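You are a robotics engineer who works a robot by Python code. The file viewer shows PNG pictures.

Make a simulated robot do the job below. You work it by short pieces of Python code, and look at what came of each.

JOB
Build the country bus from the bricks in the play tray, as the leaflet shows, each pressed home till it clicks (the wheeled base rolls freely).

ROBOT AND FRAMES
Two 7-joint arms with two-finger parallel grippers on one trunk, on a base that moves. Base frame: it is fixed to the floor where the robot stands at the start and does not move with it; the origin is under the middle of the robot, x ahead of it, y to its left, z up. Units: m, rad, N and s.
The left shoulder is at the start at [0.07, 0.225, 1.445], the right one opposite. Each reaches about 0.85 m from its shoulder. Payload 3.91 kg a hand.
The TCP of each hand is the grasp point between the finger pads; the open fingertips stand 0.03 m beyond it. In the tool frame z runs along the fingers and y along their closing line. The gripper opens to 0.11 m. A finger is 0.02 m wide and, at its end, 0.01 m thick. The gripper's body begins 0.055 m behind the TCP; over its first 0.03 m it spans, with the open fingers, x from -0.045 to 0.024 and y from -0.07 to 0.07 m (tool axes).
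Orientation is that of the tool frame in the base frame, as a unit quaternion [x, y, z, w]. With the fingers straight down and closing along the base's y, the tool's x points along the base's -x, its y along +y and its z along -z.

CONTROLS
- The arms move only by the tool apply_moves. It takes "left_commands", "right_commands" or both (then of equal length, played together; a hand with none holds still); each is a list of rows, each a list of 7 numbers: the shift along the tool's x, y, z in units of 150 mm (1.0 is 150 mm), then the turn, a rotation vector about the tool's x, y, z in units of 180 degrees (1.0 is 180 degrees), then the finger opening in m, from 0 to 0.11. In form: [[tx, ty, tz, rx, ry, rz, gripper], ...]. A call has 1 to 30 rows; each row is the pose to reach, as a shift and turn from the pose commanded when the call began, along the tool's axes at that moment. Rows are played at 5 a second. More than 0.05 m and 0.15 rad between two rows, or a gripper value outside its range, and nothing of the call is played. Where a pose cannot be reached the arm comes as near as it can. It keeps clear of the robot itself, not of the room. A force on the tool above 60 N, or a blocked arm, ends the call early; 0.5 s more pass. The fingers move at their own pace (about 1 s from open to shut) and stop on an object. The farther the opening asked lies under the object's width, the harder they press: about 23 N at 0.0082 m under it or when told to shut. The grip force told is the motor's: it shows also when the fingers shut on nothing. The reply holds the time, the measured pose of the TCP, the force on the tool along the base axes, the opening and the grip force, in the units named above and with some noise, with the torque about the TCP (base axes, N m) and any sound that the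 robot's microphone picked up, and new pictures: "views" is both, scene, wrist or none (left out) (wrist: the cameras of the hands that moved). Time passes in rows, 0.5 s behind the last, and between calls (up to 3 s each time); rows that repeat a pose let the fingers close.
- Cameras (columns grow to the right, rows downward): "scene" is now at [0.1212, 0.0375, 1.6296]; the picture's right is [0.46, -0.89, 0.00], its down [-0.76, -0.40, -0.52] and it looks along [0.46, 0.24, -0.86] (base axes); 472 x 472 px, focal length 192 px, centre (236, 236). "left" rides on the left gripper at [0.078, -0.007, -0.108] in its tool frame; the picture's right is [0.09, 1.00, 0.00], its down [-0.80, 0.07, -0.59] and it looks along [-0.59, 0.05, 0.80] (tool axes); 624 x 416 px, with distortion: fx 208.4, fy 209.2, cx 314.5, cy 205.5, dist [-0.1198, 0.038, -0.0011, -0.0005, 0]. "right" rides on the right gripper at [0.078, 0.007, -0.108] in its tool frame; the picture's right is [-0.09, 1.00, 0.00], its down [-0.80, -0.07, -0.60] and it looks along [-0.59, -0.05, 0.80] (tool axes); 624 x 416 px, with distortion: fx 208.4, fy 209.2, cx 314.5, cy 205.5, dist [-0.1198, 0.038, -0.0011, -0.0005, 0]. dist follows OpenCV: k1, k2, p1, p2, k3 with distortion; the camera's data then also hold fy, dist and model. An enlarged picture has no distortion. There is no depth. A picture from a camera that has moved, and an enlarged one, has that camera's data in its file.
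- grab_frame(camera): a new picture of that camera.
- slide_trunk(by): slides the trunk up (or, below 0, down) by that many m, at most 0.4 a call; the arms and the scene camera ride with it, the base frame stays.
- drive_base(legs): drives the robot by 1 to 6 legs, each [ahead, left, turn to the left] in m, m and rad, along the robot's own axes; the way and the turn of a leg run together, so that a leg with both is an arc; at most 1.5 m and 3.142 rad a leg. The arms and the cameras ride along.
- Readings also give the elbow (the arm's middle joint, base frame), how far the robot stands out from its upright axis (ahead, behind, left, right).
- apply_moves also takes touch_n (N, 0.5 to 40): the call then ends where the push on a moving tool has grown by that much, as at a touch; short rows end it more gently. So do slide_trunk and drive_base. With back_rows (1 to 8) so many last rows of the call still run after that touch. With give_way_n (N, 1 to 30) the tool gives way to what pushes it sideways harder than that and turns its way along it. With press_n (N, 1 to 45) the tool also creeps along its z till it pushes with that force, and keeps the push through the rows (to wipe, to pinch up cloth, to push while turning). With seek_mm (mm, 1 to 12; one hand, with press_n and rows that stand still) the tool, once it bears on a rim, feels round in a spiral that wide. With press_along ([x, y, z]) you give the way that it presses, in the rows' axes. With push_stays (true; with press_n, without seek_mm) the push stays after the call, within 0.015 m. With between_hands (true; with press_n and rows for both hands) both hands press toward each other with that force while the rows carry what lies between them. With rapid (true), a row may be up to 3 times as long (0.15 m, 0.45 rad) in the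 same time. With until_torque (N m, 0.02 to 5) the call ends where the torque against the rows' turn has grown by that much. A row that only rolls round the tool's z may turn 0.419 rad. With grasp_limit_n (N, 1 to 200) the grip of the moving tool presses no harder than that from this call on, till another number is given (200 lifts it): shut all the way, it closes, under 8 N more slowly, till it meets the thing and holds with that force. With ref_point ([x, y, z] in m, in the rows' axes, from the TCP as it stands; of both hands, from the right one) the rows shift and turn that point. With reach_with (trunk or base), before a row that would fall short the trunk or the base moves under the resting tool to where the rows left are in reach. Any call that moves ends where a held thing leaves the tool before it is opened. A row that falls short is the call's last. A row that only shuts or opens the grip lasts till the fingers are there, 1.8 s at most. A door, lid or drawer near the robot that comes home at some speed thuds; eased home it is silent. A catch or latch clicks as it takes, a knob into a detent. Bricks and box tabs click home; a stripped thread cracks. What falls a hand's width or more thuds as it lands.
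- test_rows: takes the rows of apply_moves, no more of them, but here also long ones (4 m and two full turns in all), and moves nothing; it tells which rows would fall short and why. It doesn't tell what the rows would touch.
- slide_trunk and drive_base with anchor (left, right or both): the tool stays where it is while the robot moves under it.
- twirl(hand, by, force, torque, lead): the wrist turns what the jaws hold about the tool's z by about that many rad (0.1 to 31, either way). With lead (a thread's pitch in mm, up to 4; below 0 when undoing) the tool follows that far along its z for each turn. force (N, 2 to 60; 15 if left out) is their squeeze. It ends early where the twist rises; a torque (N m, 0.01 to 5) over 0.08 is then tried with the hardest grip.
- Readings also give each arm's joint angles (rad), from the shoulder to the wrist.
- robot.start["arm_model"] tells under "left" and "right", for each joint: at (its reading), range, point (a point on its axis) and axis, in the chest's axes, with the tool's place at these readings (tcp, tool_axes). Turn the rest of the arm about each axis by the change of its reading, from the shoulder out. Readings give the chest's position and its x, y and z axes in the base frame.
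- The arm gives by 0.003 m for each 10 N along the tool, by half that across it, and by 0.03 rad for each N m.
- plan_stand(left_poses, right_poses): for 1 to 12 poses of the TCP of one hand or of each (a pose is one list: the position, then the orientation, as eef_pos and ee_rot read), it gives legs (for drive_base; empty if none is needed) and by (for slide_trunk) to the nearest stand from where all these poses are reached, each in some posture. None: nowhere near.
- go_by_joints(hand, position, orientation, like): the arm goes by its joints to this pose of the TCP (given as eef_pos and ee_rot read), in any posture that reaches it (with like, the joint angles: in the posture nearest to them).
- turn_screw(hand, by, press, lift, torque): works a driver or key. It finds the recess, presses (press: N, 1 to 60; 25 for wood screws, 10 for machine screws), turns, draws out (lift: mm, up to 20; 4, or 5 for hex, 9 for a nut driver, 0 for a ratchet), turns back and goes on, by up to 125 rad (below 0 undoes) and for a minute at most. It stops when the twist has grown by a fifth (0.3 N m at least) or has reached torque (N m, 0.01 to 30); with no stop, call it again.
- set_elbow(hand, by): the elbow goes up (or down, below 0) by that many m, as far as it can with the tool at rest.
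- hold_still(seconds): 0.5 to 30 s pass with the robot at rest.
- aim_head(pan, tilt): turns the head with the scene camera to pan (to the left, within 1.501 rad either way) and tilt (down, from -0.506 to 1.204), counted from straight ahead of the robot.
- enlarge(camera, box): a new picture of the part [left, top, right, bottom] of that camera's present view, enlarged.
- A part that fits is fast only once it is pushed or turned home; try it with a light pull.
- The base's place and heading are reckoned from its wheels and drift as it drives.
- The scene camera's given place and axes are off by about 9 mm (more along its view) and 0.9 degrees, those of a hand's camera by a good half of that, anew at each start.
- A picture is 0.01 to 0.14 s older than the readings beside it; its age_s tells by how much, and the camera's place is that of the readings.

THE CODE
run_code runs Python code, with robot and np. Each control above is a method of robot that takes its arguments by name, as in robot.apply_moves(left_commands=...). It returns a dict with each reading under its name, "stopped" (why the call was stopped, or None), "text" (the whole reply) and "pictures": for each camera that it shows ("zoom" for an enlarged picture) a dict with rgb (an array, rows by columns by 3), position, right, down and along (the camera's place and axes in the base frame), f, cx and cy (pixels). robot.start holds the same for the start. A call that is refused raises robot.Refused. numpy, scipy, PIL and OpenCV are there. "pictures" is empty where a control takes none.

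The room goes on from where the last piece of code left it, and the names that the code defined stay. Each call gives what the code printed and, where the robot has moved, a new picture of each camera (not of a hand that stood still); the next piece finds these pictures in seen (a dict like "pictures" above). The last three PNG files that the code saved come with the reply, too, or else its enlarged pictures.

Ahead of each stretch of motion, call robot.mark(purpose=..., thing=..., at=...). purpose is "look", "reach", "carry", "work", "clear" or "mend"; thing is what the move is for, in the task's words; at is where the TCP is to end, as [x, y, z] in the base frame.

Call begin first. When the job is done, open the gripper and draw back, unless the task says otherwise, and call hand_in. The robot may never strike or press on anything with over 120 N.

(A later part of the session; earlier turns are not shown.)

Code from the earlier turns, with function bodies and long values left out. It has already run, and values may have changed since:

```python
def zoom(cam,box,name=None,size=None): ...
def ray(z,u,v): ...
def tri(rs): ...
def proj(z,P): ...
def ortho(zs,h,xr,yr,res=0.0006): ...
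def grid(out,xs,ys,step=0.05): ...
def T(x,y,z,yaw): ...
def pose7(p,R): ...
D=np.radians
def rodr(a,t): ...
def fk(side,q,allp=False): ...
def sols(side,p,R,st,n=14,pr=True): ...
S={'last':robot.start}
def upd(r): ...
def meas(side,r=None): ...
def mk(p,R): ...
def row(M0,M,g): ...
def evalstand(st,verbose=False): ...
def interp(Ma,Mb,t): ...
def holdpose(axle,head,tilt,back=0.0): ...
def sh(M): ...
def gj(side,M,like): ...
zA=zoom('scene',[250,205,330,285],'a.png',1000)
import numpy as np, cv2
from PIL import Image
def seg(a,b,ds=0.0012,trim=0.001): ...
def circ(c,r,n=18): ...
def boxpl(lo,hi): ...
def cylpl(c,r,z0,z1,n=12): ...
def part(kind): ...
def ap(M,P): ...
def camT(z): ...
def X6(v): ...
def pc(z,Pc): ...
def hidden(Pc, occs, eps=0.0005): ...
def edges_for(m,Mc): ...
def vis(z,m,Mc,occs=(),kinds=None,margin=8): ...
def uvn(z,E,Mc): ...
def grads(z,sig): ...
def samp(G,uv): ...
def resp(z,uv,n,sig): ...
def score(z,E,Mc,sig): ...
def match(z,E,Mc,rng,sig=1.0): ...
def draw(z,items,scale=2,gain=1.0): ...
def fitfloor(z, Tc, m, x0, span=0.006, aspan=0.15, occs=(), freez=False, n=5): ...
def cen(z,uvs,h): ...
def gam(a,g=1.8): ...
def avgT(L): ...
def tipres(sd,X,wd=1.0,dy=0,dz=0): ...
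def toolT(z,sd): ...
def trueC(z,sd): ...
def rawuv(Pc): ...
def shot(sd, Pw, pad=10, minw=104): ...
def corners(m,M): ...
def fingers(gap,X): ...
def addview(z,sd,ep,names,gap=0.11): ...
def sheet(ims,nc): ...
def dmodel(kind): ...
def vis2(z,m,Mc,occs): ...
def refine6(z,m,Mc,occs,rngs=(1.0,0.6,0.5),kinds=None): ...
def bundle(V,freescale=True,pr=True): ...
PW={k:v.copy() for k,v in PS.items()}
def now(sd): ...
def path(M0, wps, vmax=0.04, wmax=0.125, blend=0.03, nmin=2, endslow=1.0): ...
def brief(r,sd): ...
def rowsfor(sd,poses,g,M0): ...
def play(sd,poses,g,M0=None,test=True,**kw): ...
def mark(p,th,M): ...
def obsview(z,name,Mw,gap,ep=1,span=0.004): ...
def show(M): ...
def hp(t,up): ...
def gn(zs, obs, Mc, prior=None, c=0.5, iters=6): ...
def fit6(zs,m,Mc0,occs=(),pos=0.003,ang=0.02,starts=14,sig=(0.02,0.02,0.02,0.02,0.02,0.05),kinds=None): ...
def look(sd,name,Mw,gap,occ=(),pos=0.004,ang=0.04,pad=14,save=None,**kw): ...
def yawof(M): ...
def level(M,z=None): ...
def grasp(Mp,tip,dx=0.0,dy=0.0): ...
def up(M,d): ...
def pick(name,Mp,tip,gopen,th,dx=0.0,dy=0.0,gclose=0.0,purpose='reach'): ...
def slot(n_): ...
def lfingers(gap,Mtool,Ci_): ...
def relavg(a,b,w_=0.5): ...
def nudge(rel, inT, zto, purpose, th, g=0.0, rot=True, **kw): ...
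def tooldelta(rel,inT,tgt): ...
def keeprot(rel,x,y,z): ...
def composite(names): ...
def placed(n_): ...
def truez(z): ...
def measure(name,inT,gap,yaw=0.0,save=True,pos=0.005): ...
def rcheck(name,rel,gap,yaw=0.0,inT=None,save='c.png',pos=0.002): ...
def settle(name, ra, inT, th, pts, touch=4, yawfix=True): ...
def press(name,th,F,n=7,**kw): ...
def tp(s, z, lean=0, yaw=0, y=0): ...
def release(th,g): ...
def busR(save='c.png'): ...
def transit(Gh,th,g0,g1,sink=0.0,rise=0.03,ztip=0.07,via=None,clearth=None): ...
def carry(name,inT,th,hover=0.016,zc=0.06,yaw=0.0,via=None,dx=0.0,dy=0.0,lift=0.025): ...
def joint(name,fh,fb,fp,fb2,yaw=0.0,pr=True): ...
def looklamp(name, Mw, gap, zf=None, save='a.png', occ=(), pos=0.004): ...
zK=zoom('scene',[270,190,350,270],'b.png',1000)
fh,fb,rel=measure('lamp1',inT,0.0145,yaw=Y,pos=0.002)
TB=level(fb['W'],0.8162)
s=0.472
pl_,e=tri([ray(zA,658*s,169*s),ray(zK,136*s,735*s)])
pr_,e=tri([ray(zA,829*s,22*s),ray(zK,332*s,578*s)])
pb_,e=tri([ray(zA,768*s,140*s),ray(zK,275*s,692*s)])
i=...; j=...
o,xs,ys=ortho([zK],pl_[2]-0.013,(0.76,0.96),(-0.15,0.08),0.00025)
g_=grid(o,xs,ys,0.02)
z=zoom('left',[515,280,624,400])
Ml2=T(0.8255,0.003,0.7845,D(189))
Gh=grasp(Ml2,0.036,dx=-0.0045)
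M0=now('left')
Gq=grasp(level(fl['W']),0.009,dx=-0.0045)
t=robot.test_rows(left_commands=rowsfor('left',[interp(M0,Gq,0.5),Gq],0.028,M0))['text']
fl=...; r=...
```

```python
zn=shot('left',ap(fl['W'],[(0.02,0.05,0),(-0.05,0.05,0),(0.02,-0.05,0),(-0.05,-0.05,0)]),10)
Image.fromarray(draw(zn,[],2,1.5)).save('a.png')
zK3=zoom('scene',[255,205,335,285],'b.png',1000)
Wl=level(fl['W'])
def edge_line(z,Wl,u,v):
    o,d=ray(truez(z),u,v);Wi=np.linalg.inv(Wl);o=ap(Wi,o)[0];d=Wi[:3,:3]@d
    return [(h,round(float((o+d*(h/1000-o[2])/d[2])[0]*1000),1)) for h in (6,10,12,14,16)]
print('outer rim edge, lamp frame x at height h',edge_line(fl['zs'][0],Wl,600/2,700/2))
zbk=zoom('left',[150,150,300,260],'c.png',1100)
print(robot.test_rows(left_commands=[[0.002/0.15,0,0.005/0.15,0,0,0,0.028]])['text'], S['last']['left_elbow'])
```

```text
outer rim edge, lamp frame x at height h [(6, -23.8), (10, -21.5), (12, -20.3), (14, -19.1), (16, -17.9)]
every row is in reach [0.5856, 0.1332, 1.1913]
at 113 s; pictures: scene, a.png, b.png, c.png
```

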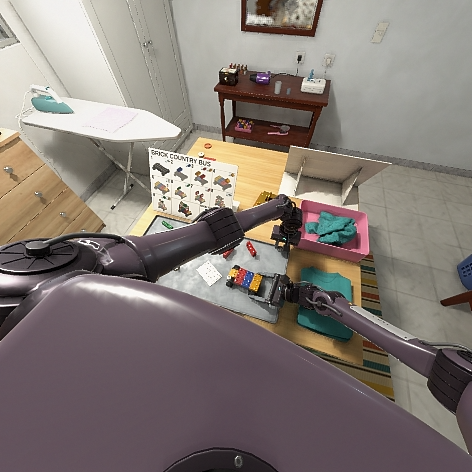

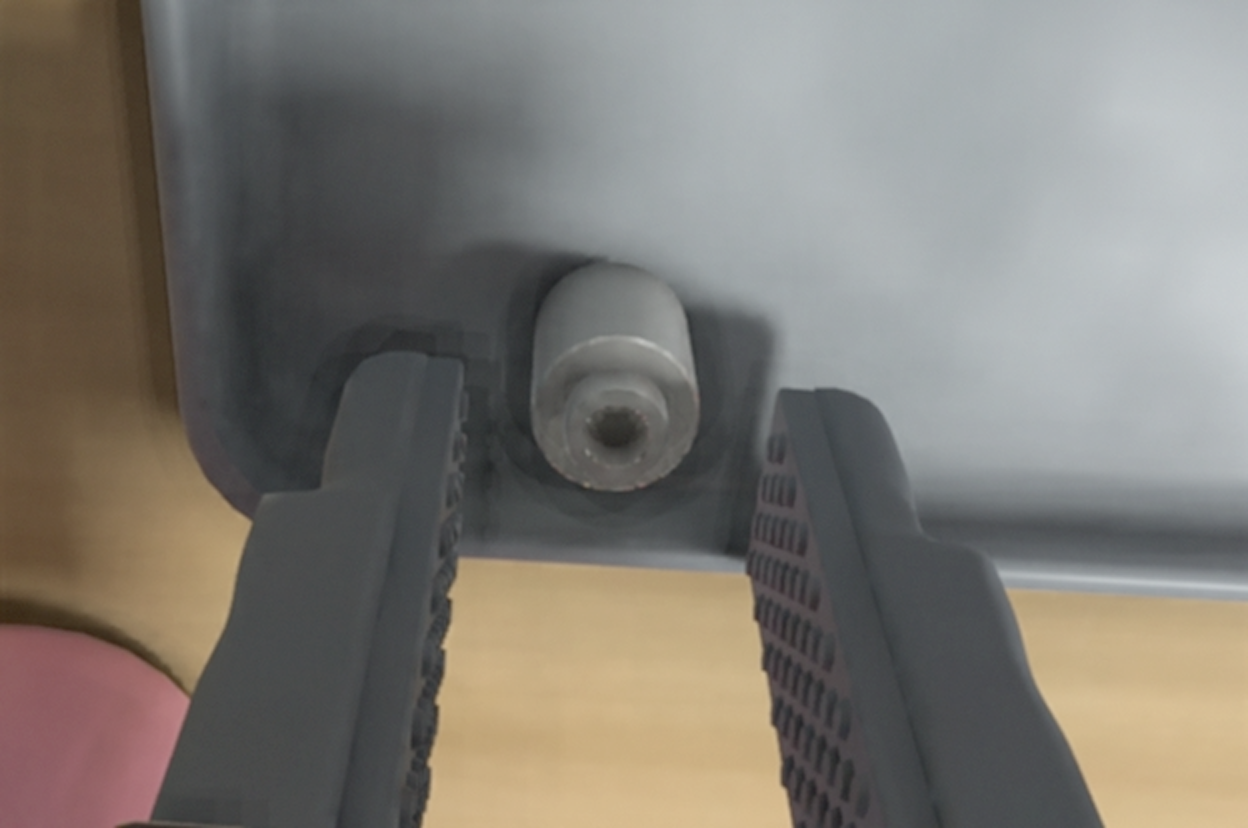

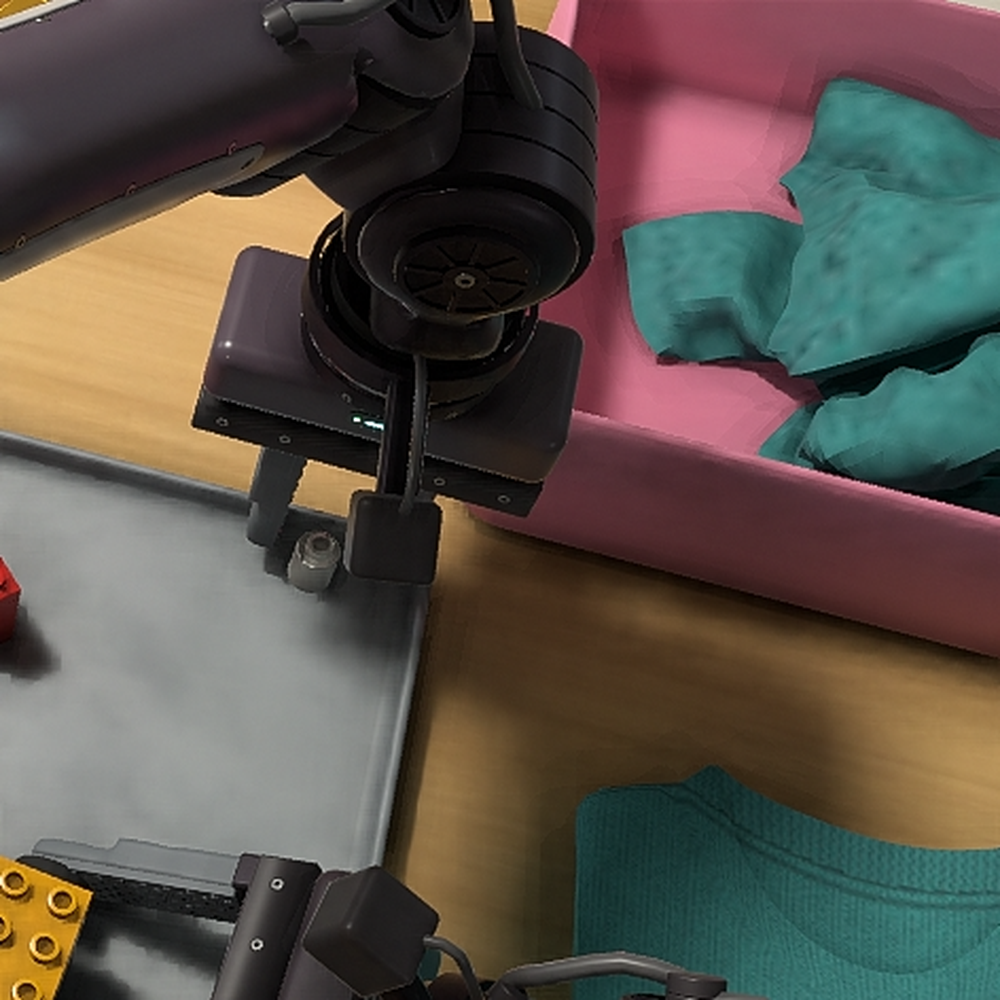

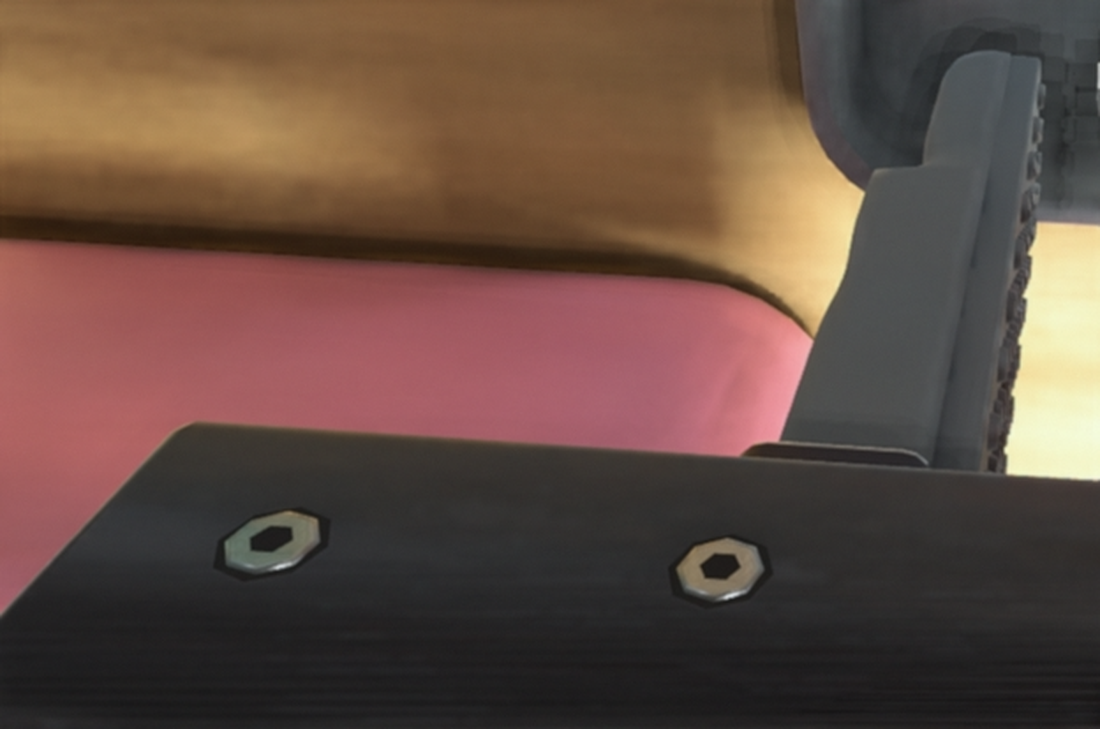

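```python
mark('reach','second white lamp',grasp(level(fl['W']),0.009,dx=-0.003))
rows=[[0.0025/0.15,-0.0004/0.15,0,0,0,0,0.028],[0.0033/0.15,-0.0004/0.15,0.0025/0.15,0,0,0,0.028],[0.0033/0.15,-0.0004/0.15,0.005/0.15,0,0,0,0.028]]
r=upd(robot.apply_moves(left_commands=rows,touch_n=5));brief(r,'left')
fl=looklamp('lamp2',level(fl['W']),0.028,pos=0.002)
```

```text
time: 114.8 | left joints allow a turn about the tool's z of: [4.712, -2.443] | stopped: None
   left [0.831, 0.0042, 0.8231] F [0.7, 0.2, -0.3] T [-0.01, 0.0, -0.02] gap 0.0286 grip 0.0 ('q', [0.892, -0.131, -0.717, 0.276, -0.829, -0.915, 1.443])
   right [0.6263, 0.0111, 0.8112] F [0.0, -0.3, 0.3] T [-0.01, -0.01, -0.06] gap 0.0893 grip 22.4 
lamp2 world [825.27   3.64 785.33] ypr [-171.      0.01   -0.02] inT [ 4.09 -1.14 37.92] ypr [   0.08    0.06 -179.49] 0.4 133
at 115 s; pictures: scene, left, a.png
```

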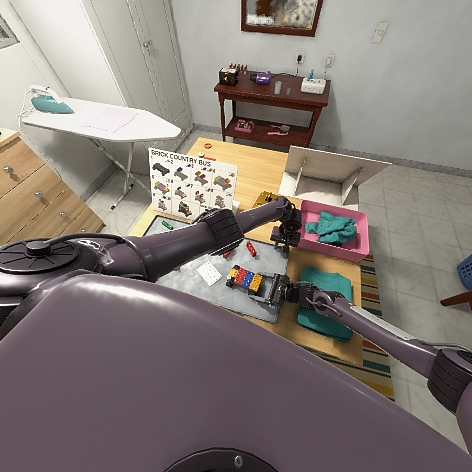

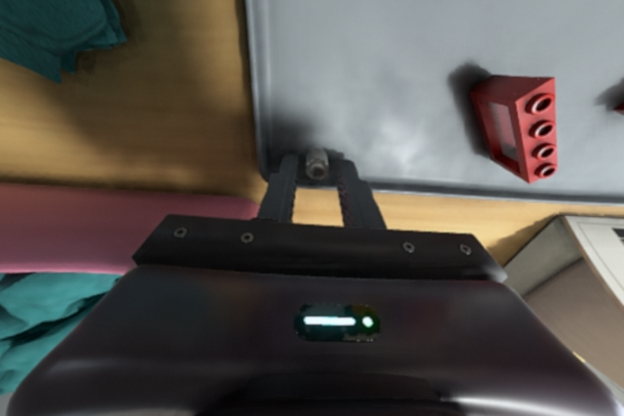

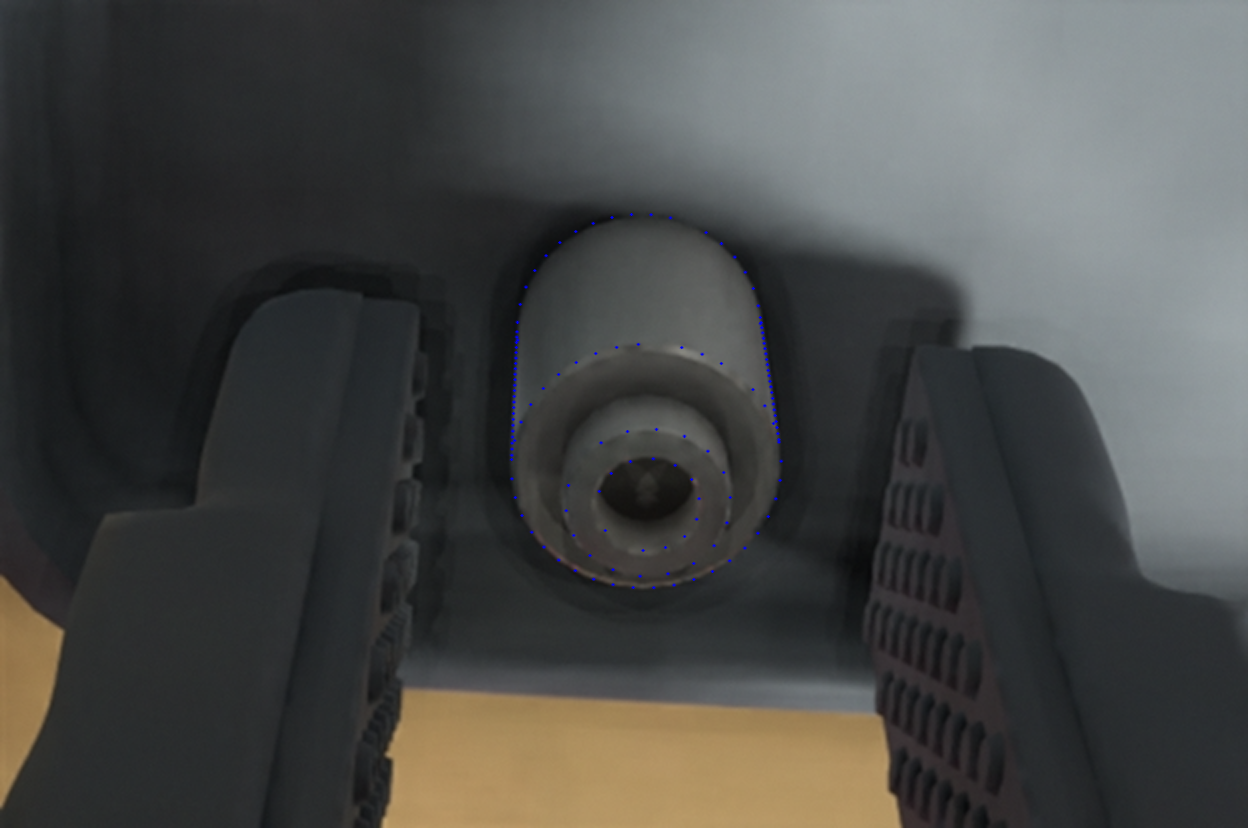

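```python
r=upd(robot.apply_moves(left_commands=[[0,-0.0008/0.15,0,0,0,0,0.0]]*4));brief(r,'left')
fl=looklamp('lamp2',level(fl['W']),0.0145,pos=0.002);fw2=look('left','w2',T(*PW['w2']),0.015)
inT=fl['inT'];Y=D(93)
M0=now('left');Gt=level(TB)@slot('lamp2')@T(0.003,-0.003,0.019,Y)@np.linalg.inv(inT)
L=[up(M0,0.03),up(M0,0.066),up(Gt,0.018),Gt,up(Gt,-0.02),up(Gt,0.03),grasp(T(0.70,0.54,0.7845,D(172)),0.06),grasp(T(0.70,0.54,0.7845,D(172)),0.006),grasp(T(0.70,0.54,0.7845,D(172)),0.09),tp(-0.024,0.06),tp(-0.024,0.025)]
print(robot.test_rows(left_commands=rowsfor('left',L,0.0,M0))['text'])
```

```text
time: 116.2 | left joints allow a turn about the tool's z of: [4.712, -2.443] | stopped: None
   left [0.8313, 0.0025, 0.8235] F [-0.2, -0.2, 0.2] T [0.0, 0.05, 0.0] gap 0.0142 grip 23.1 ('q', [0.897, -0.14, -0.714, 0.264, -0.815, -0.913, 1.431])
   right [0.6263, 0.0111, 0.8112] F [0.2, 0.3, -0.7] T [-0.03, 0.0, -0.05] gap 0.0893 grip 21.8 
lamp2 world [827.38   1.99 784.62] ypr [-171.      0.01   -0.  ] inT [ 3.57  0.12 37.29] ypr [  -0.02    0.16 -179.47] 0.64 75
left w2 world [766.89 117.68 783.93] ypr [144.02   0.05  -0.01] e 0.23 n 394
every row is in reach
at 116 s; pictures: scene, left, a.png
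```

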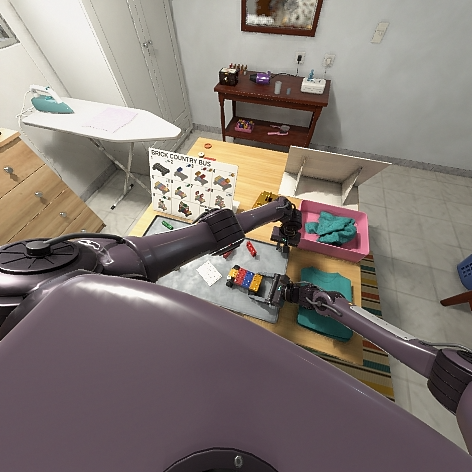

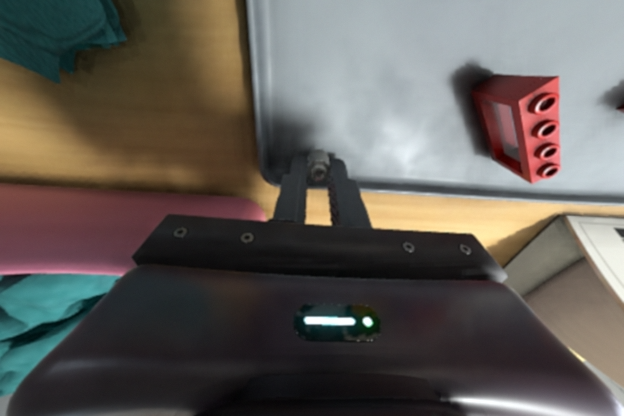

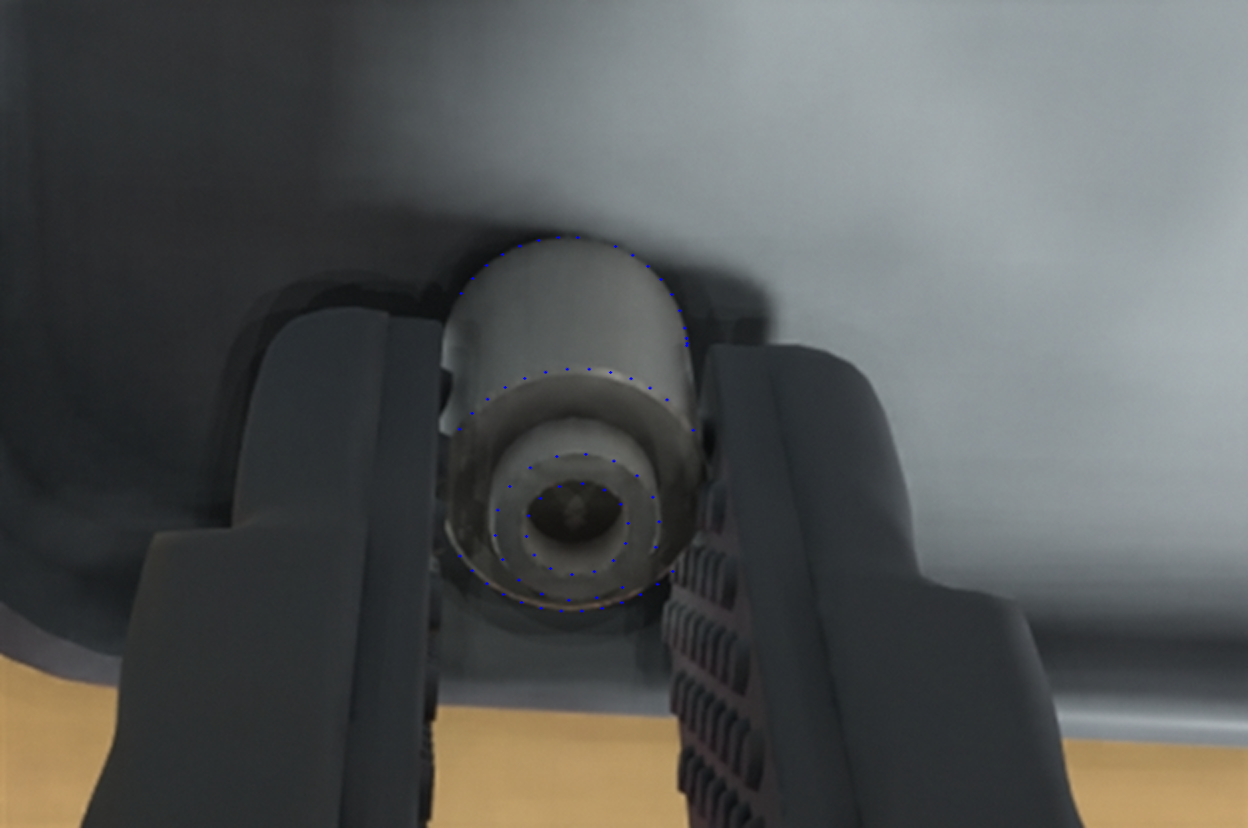

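```python
inT=mk(inT[:3,3],np.diag([1.,-1,-1]))
r,Gt=carry('lamp2',inT,'second white lamp',hover=0.021,dx=0.002,dy=-0.003,zc=0.068,yaw=Y,lift=0.035)
print(S['last']['left_elbow'])
fh,fb,rel=measure('lamp2',inT,0.0145,yaw=Y);TB=level(fb['W'],0.8162);print(show(np.linalg.inv(Gt)@now('left')))
rr,fp,fb2=rcheck('lamp2',rel,0.0145,yaw=Y,inT=fh['inT'])
ra,inT2=joint('lamp2',fh,fb,None,fb2,yaw=Y)
```

```text
time: 120.3 | left joints allow a turn about the tool's z of: [0.524, -3.665] | stopped: None
   left [0.6521, 0.1428, 0.8763] F [-0.5, 1.2, 0.6] T [0.01, -0.02, -0.01] gap 0.0142 grip 23.1 ('q', [-0.18, -0.019, -0.042, 1.794, -0.305, -1.646, 0.457])
   right [0.6261, 0.0115, 0.8113] F [-0.5, 1.3, 0.8] T [-0.03, -0.03, 0.03] gap 0.0893 grip 22.1 
[0.3111, 0.1779, 1.0619]
left lamp2 world [647.34 142.76 839.51] ypr [-173.48   -0.82    0.25] e 0.5 n 79
left base world [622.48  83.08 817.57] ypr [93.64  0.05  0.54] e 0.38 n 1748
in hand [ 3.08  0.07 38.25] ypr [   0.      0.01 -179.75] 
rel to slot [-4.5  -1.72 22.26] ypr [-0.12 -0.27  0.22]
[-0.19 -0.73 -3.23] ypr [-0.02  0.81 -0.  ]
right cam: rel [-4.66 -3.25 22.14] ypr [-0.12 -0.12  0.22] e 0.25 0.17 1399 47 base moved [-0.07 -0.03  0.13] ypr [-0.01  0.17  0.06]
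JOINT rel [-4.64 -1.76 21.85] ypr [-0.12 -0.42  0.19] | inT [ 2.94  0.11 38.63] ypr [  -0.01    0.13 -179.8 ] | med 0.31
at 120 s; pictures: scene, left, a.png, b.png, c.png
```

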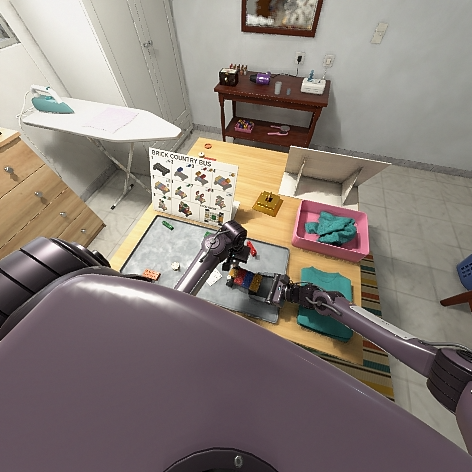

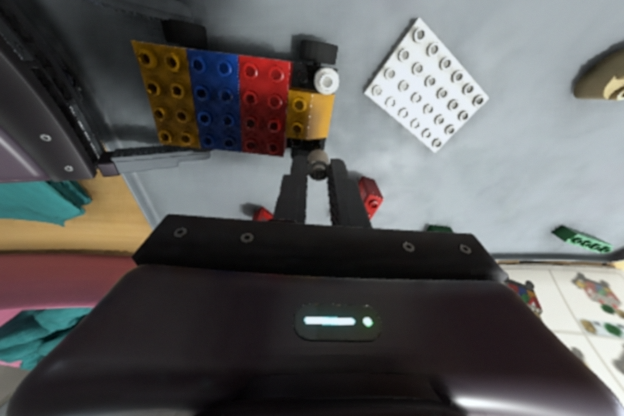

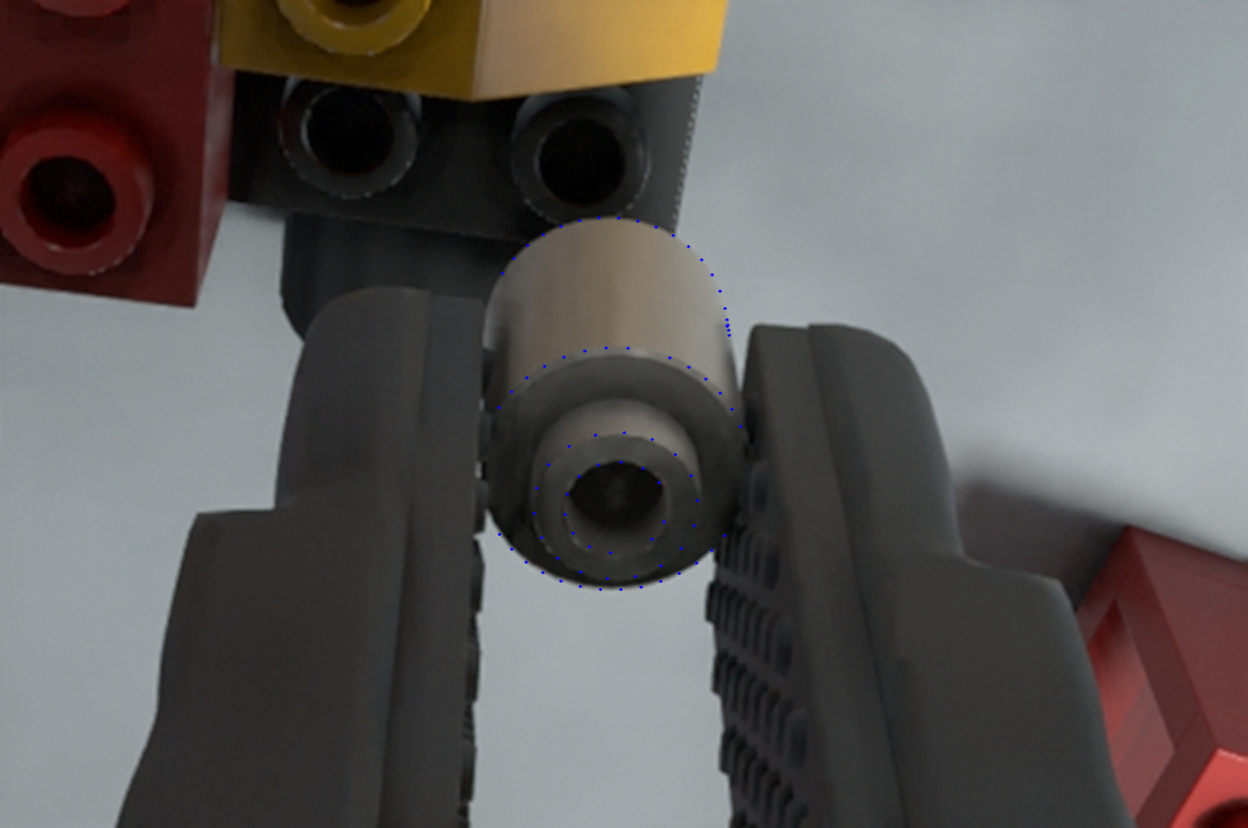

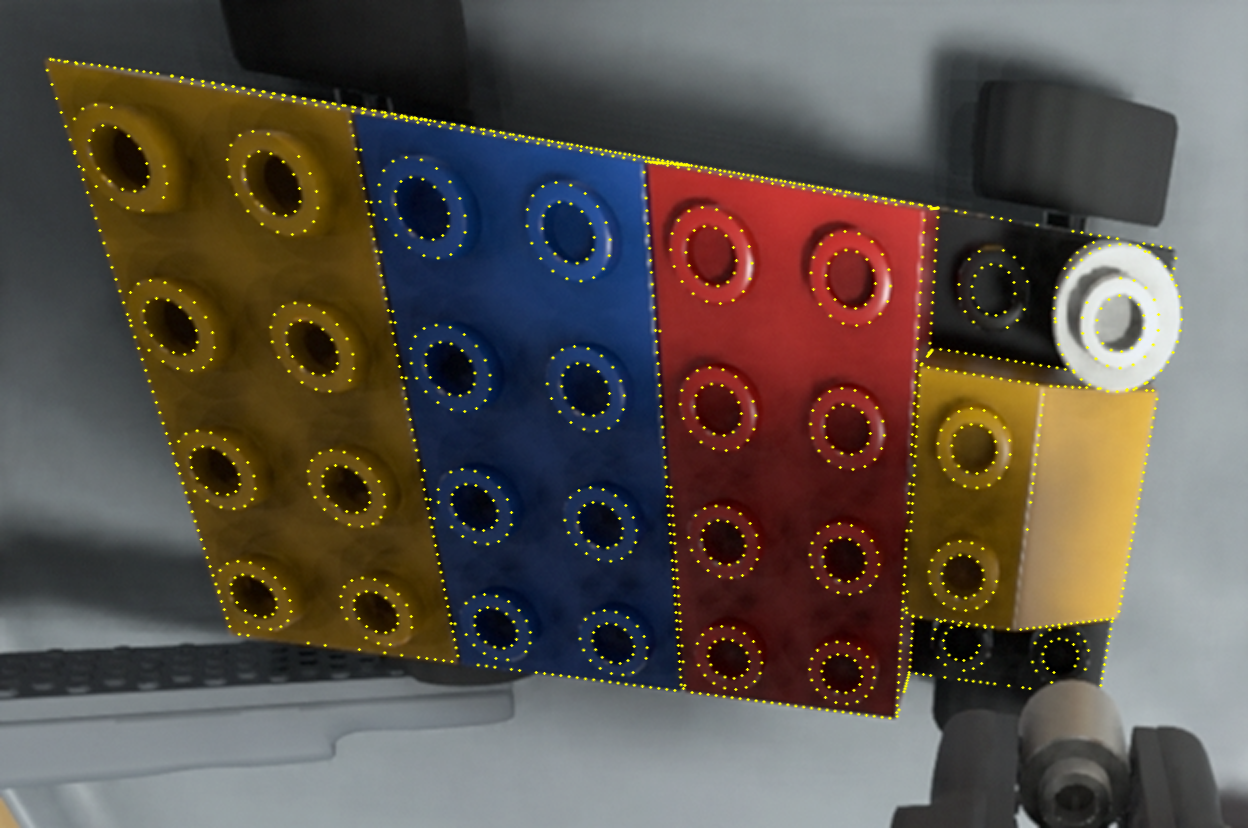

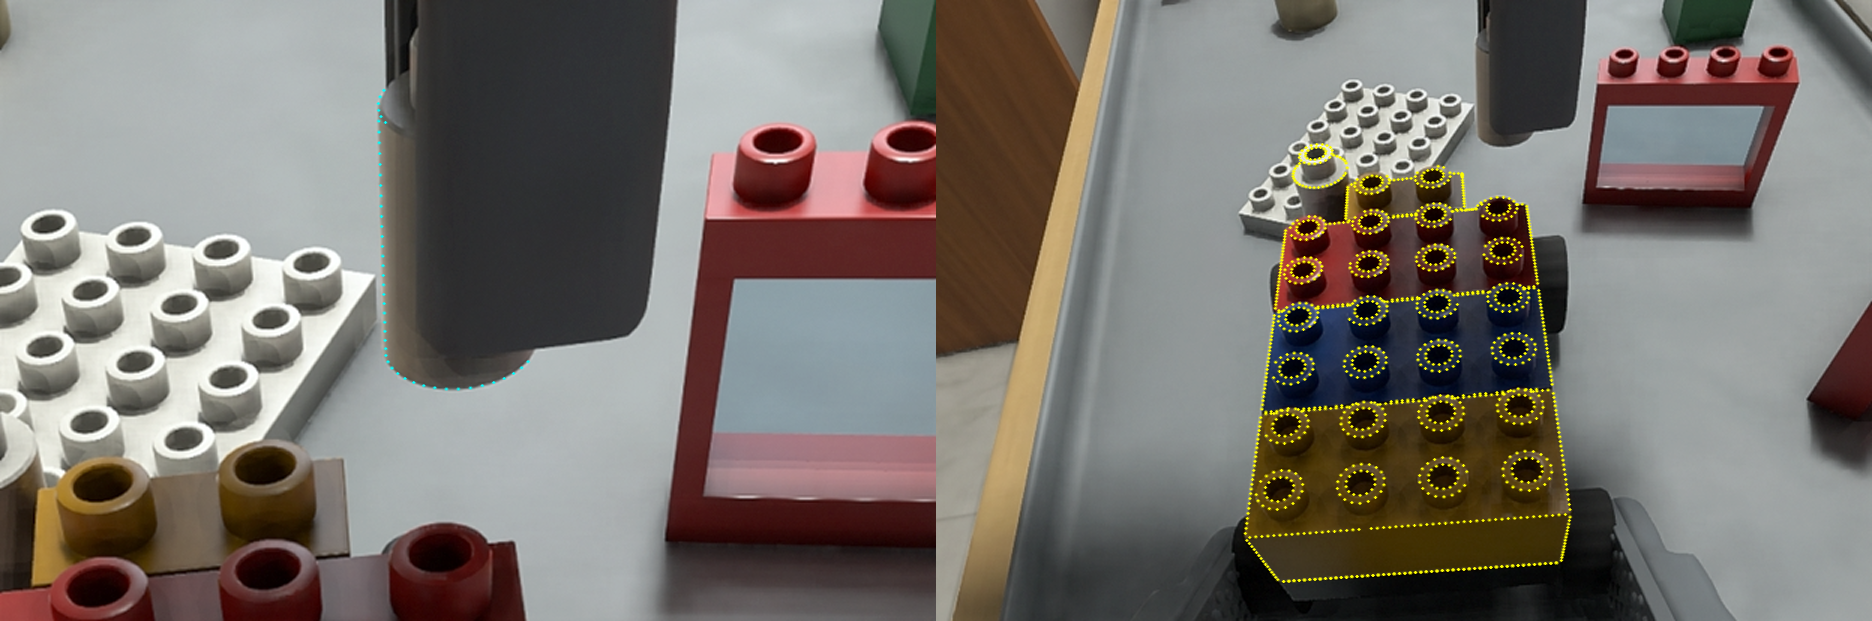

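```python
ra,inT=joint('lamp2',fh,fb,fp,fb2,yaw=Y)
r=settle('lamp2',ra,inT,'second white lamp',[(-0.003,0,0.017),(-0.0015,0,0.0125),(-0.0007,0,0.009),(-0.0002,0,0.0068),(0,0,0.005),(0,0,0.0035),(0,0,0.002),(0,0,0.0005),(0,0,-0.001),(0,0,-0.002)],touch=2.5)
fh,fb,rel=measure('lamp2',inT,0.0145,yaw=Y,pos=0.002)
rr,fp,fb2=rcheck('lamp2',rel,0.0145,yaw=Y,inT=fh['inT']);ra,inT=joint('lamp2',fh,fb,fp,fb2,yaw=Y)
```

```text
JOINT rel [-4.39 -1.72 22.79] ypr [-0.12 -0.12  0.12] | inT [ 3.19  0.06 37.83] ypr [  -0.01   -0.16 -179.8 ] | med 0.31
time: 122.4 | left joints allow a turn about the tool's z of: [4.363, -3.84] | stopped in row 8 (left hand): the force on the tool changed by as much as was asked; the commanded pose now lies on the row's line, as far along as the tool got | stopped: stopped in row 8 (left hand): the force on the tool changed by as much as was asked; the commanded pose now lies on the row's line, as far along as the tool got
   left [0.6474, 0.1413, 0.8576] F [0.5, -0.5, -1.3] T [-0.02, -0.05, 0.01] gap 0.0142 grip 22.7 ('q', [-0.197, 0.01, -0.07, 1.759, -0.295, -1.58, 0.482])
   right [0.6267, 0.0132, 0.8124] F [-0.5, 0.1, 0.5] T [0.01, -0.05, 0.11] gap 0.0893 grip 21.8 
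left lamp2 world [643.9  141.26 819.88] ypr [-173.38   -0.23    0.25] e 0.59 n 70
left base world [623.63  83.87 817.19] ypr [93.8  -0.38  0.12] e 0.28 n 1544
in hand [ 3.2   0.05 38.07] ypr [  -0.01   -0.06 -179.64] 
rel to slot [-0.02  0.06  2.36] ypr [-0.17 -0.13  0.64]
right cam: rel [-0.05  0.19  2.13] ypr [-0.18 -0.3   0.62] e 0.26 0.32 1387 24 base moved [-0.28 -0.01  0.71] ypr [ 0.01 -0.46  0.05]
JOINT rel [-0.07  0.01  2.08] ypr [-0.18 -0.41  0.52] | inT [ 3.13  0.09 38.35] ypr [  -0.      0.21 -179.74] | med 0.28
at 122 s; pictures: scene, left, a.png, b.png, c.png
```

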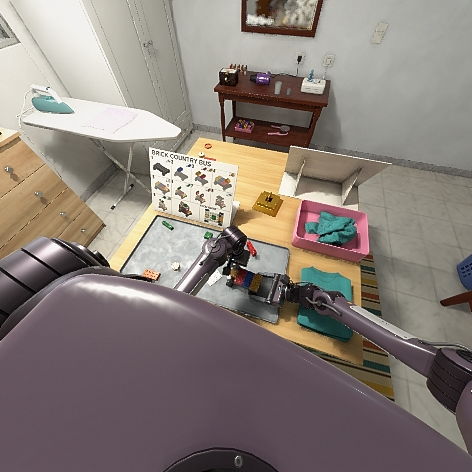

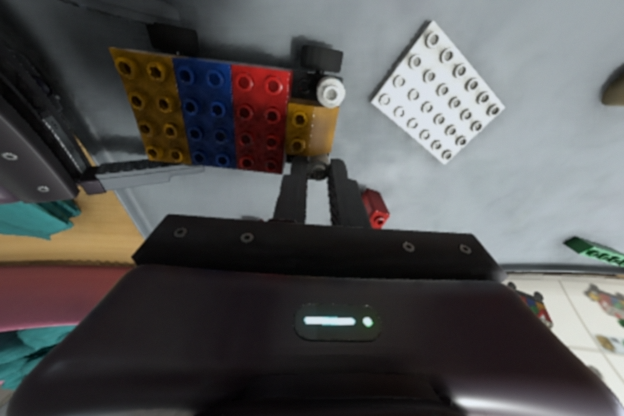

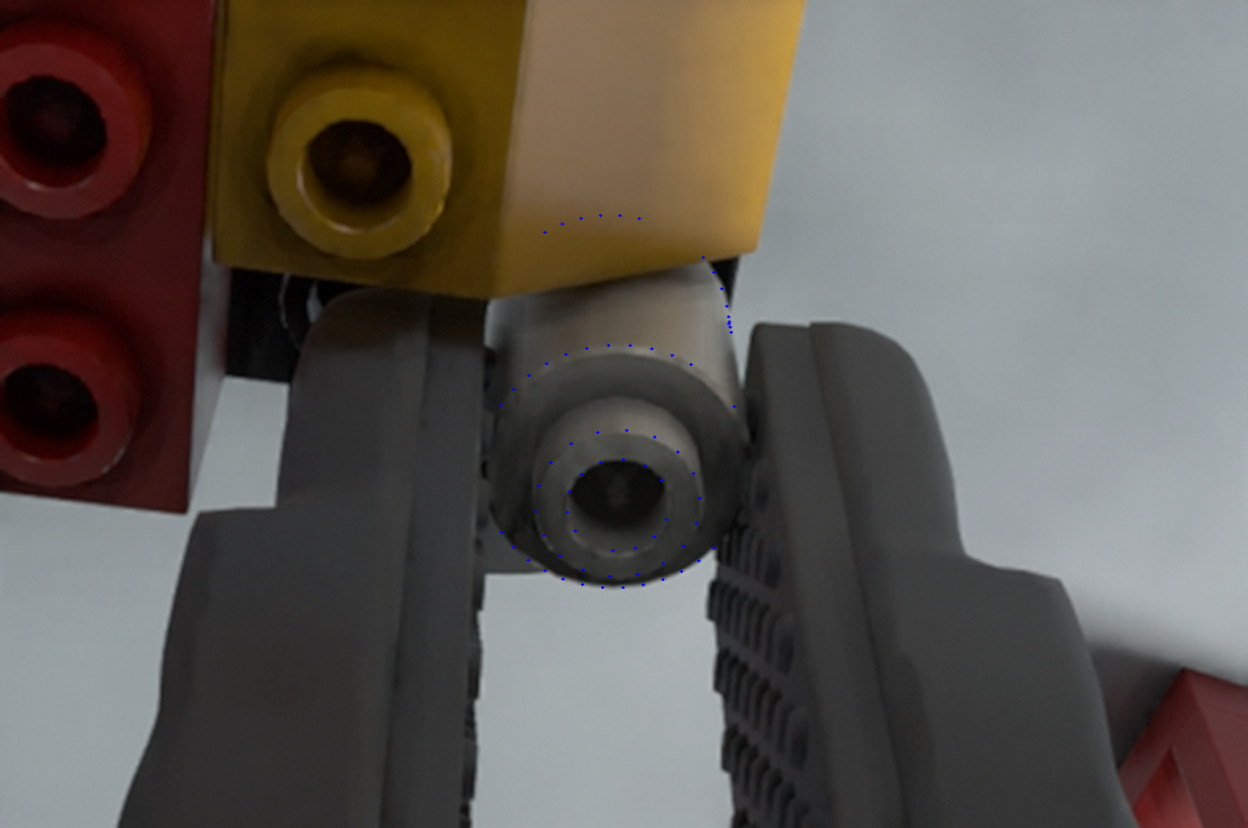

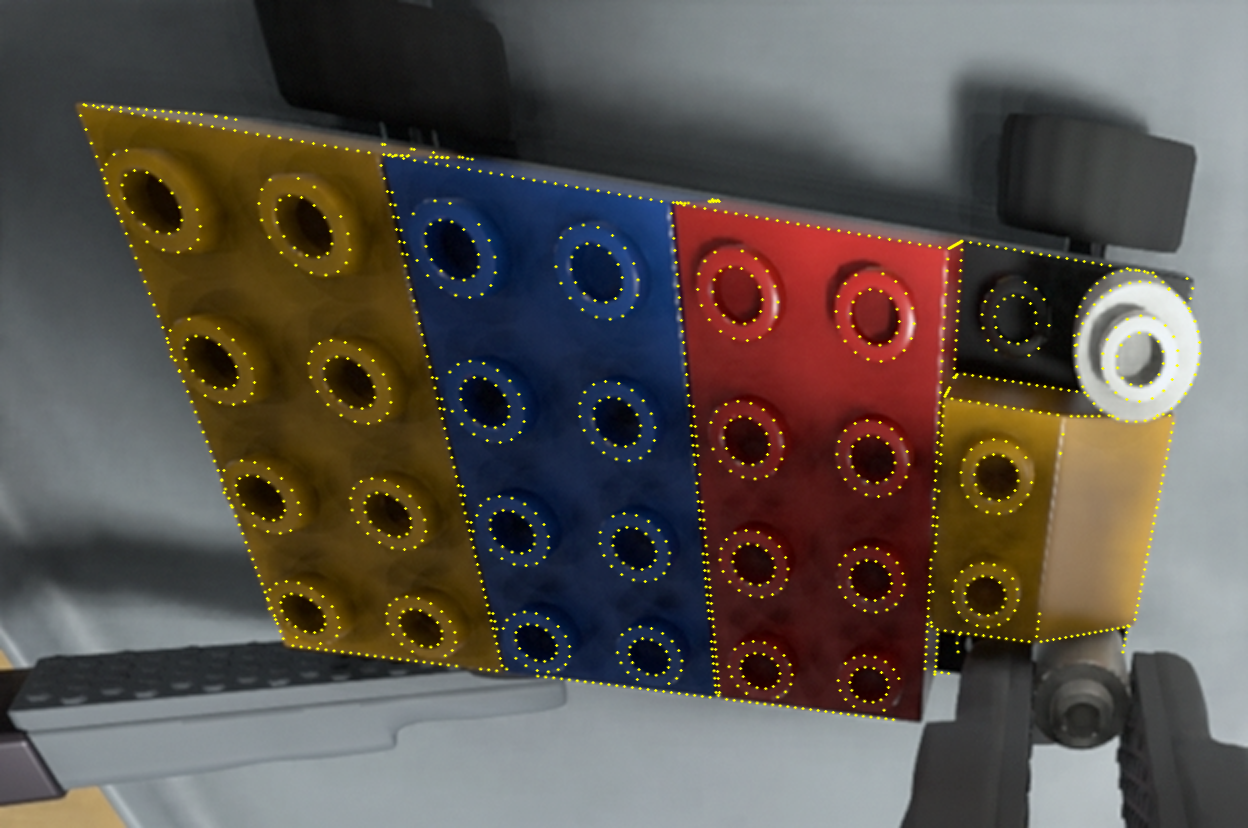

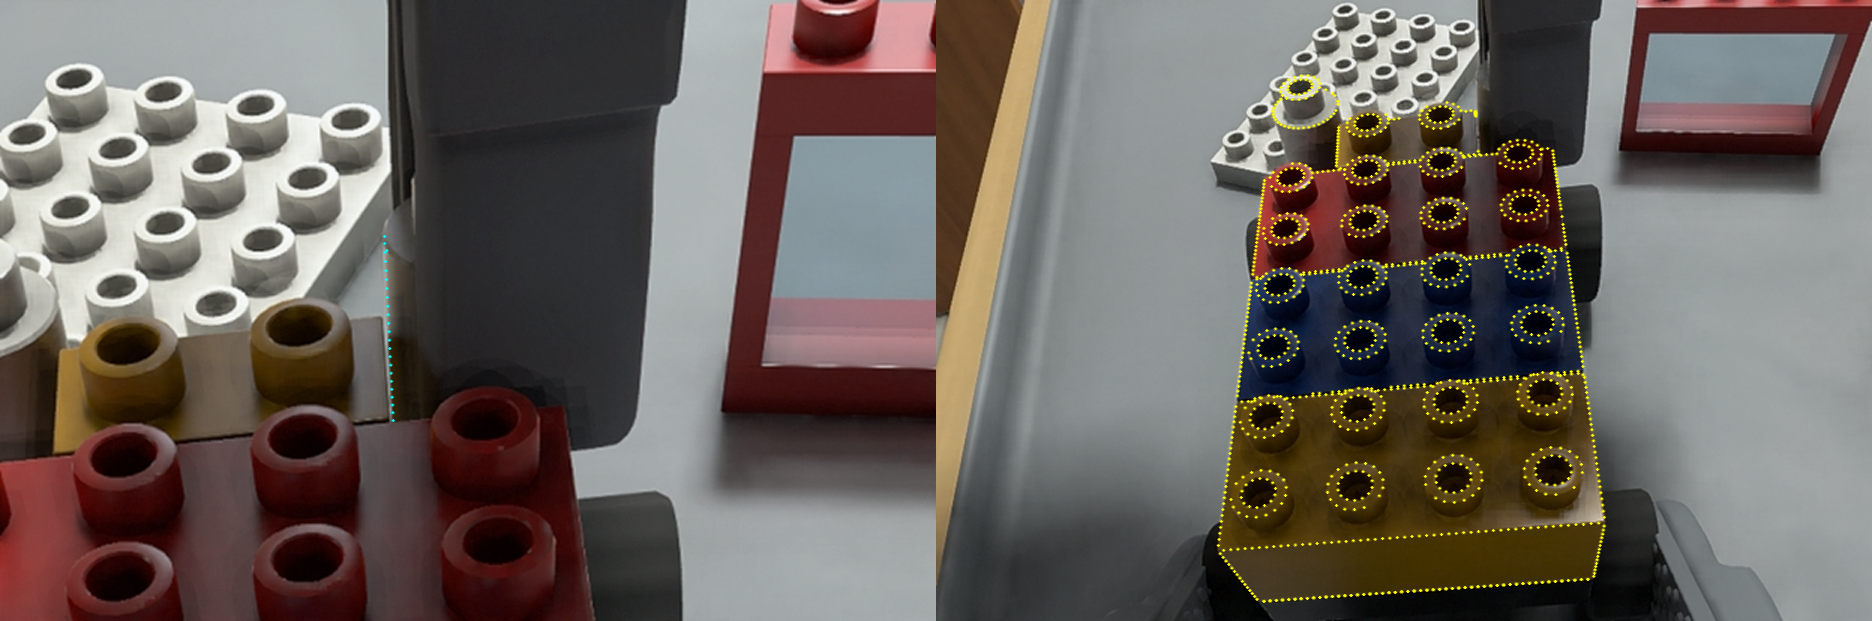

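```python
r=press('lamp2','second white lamp',11,6)
fh,fb,rel=measure('lamp2',inT,0.0145,yaw=Y,pos=0.002,save=False)
f_=busR()
M0=now('left')
Mg=T(0.70,0.539,0.7845,D(171.8))
seqs={'g14':[up(M0,0.04),grasp(Mg,0.06),grasp(Mg,0.006),grasp(Mg,0.09),tp(-0.024,0.06),tp(-0.024,0.025),tp(-0.024,0.07)]}
L=seqs['g14']
for nm,Mx,tip,s_,z_ in (('w1',T(0.711,0.203,0.7845,D(82.6)),0.02,-0.056,0.04),('w2',T(0.766,0.118,0.7845,D(144)),0.02,0.024,0.04),('plate',T(0.588,0.23,0.7845,D(68.4)),0.002,-0.016,0.06),('tan',T(0.545,0.372,0.7845,D(137)),0.006,-0.048,0.07),('g22',T(0.742,0.33,0.7845,D(185)),0.006,0,0.07)):
    L=L+[grasp(Mx,0.1),grasp(Mx,tip),grasp(Mx,0.12),tp(s_,z_+0.03),tp(s_,z_),tp(s_,z_+0.04)]
    try: print(nm,robot.test_rows(left_commands=rowsfor('left',L,0.05,M0))['text'][:400])
    except Exception as e: print(nm,e);break
```

```text
time: 123.8 | left joints allow a turn about the tool's z of: [4.363, -4.014] | heard: click | stopped: None
   left [0.6478, 0.1405, 0.854] F [-1.6, 0.5, 9.9] T [-0.02, 0.01, -0.02] gap 0.0142 grip 22.8 ('q', [-0.194, 0.014, -0.073, 1.745, -0.293, -1.567, 0.482])
   right [0.6258, 0.0135, 0.8136] F [-1.0, -1.9, -0.3] T [-0.05, 0.0, 0.08] gap 0.0893 grip 21.8 
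left lamp2 world [643.12 140.8  816.51] ypr [-173.49   -0.42    0.17] e 0.79 n 74
left base world [622.32  83.27 818.1 ] ypr [93.7   0.55  0.08] e 0.28 n 1544
in hand [ 2.79  0.12 38.87] ypr [  -0.      0.25 -179.75] 
rel to slot [-0.47 -0.06 -1.01] ypr [-0.19 -0.31 -0.37]
bus from right: e 0.25 1385 moved [ 0.09  0.   -0.14] ypr [0.01 0.46 0.05]
w1 left hand would fall short: row 2, 3 (row 2: the arm would meet the robot's body; short by 0.274 m and 0.175 rad; another posture of the arm reaches the last pose; with reach_with the robot looks for a place from which the rows are in reach)
w2 left hand would fall short: row 2, 3, 16 (row 2: the arm would meet the robot's body; short by 0.274 m and 0.175 rad; another posture of the arm reaches the last pose; with reach_with the robot looks for a place from which the rows are in reach)
plate left hand would fall short: row 2, 3, 16 (row 2: the arm would meet the robot's body; short by 0.274 m and 0.175 rad; another posture of the arm reaches the last pose; with reach_with the robot looks for a place from which the rows are in reach)
tan the rows must be a list of 1 to 30 entries
at 124 s; pictures: scene, left, c.png
```

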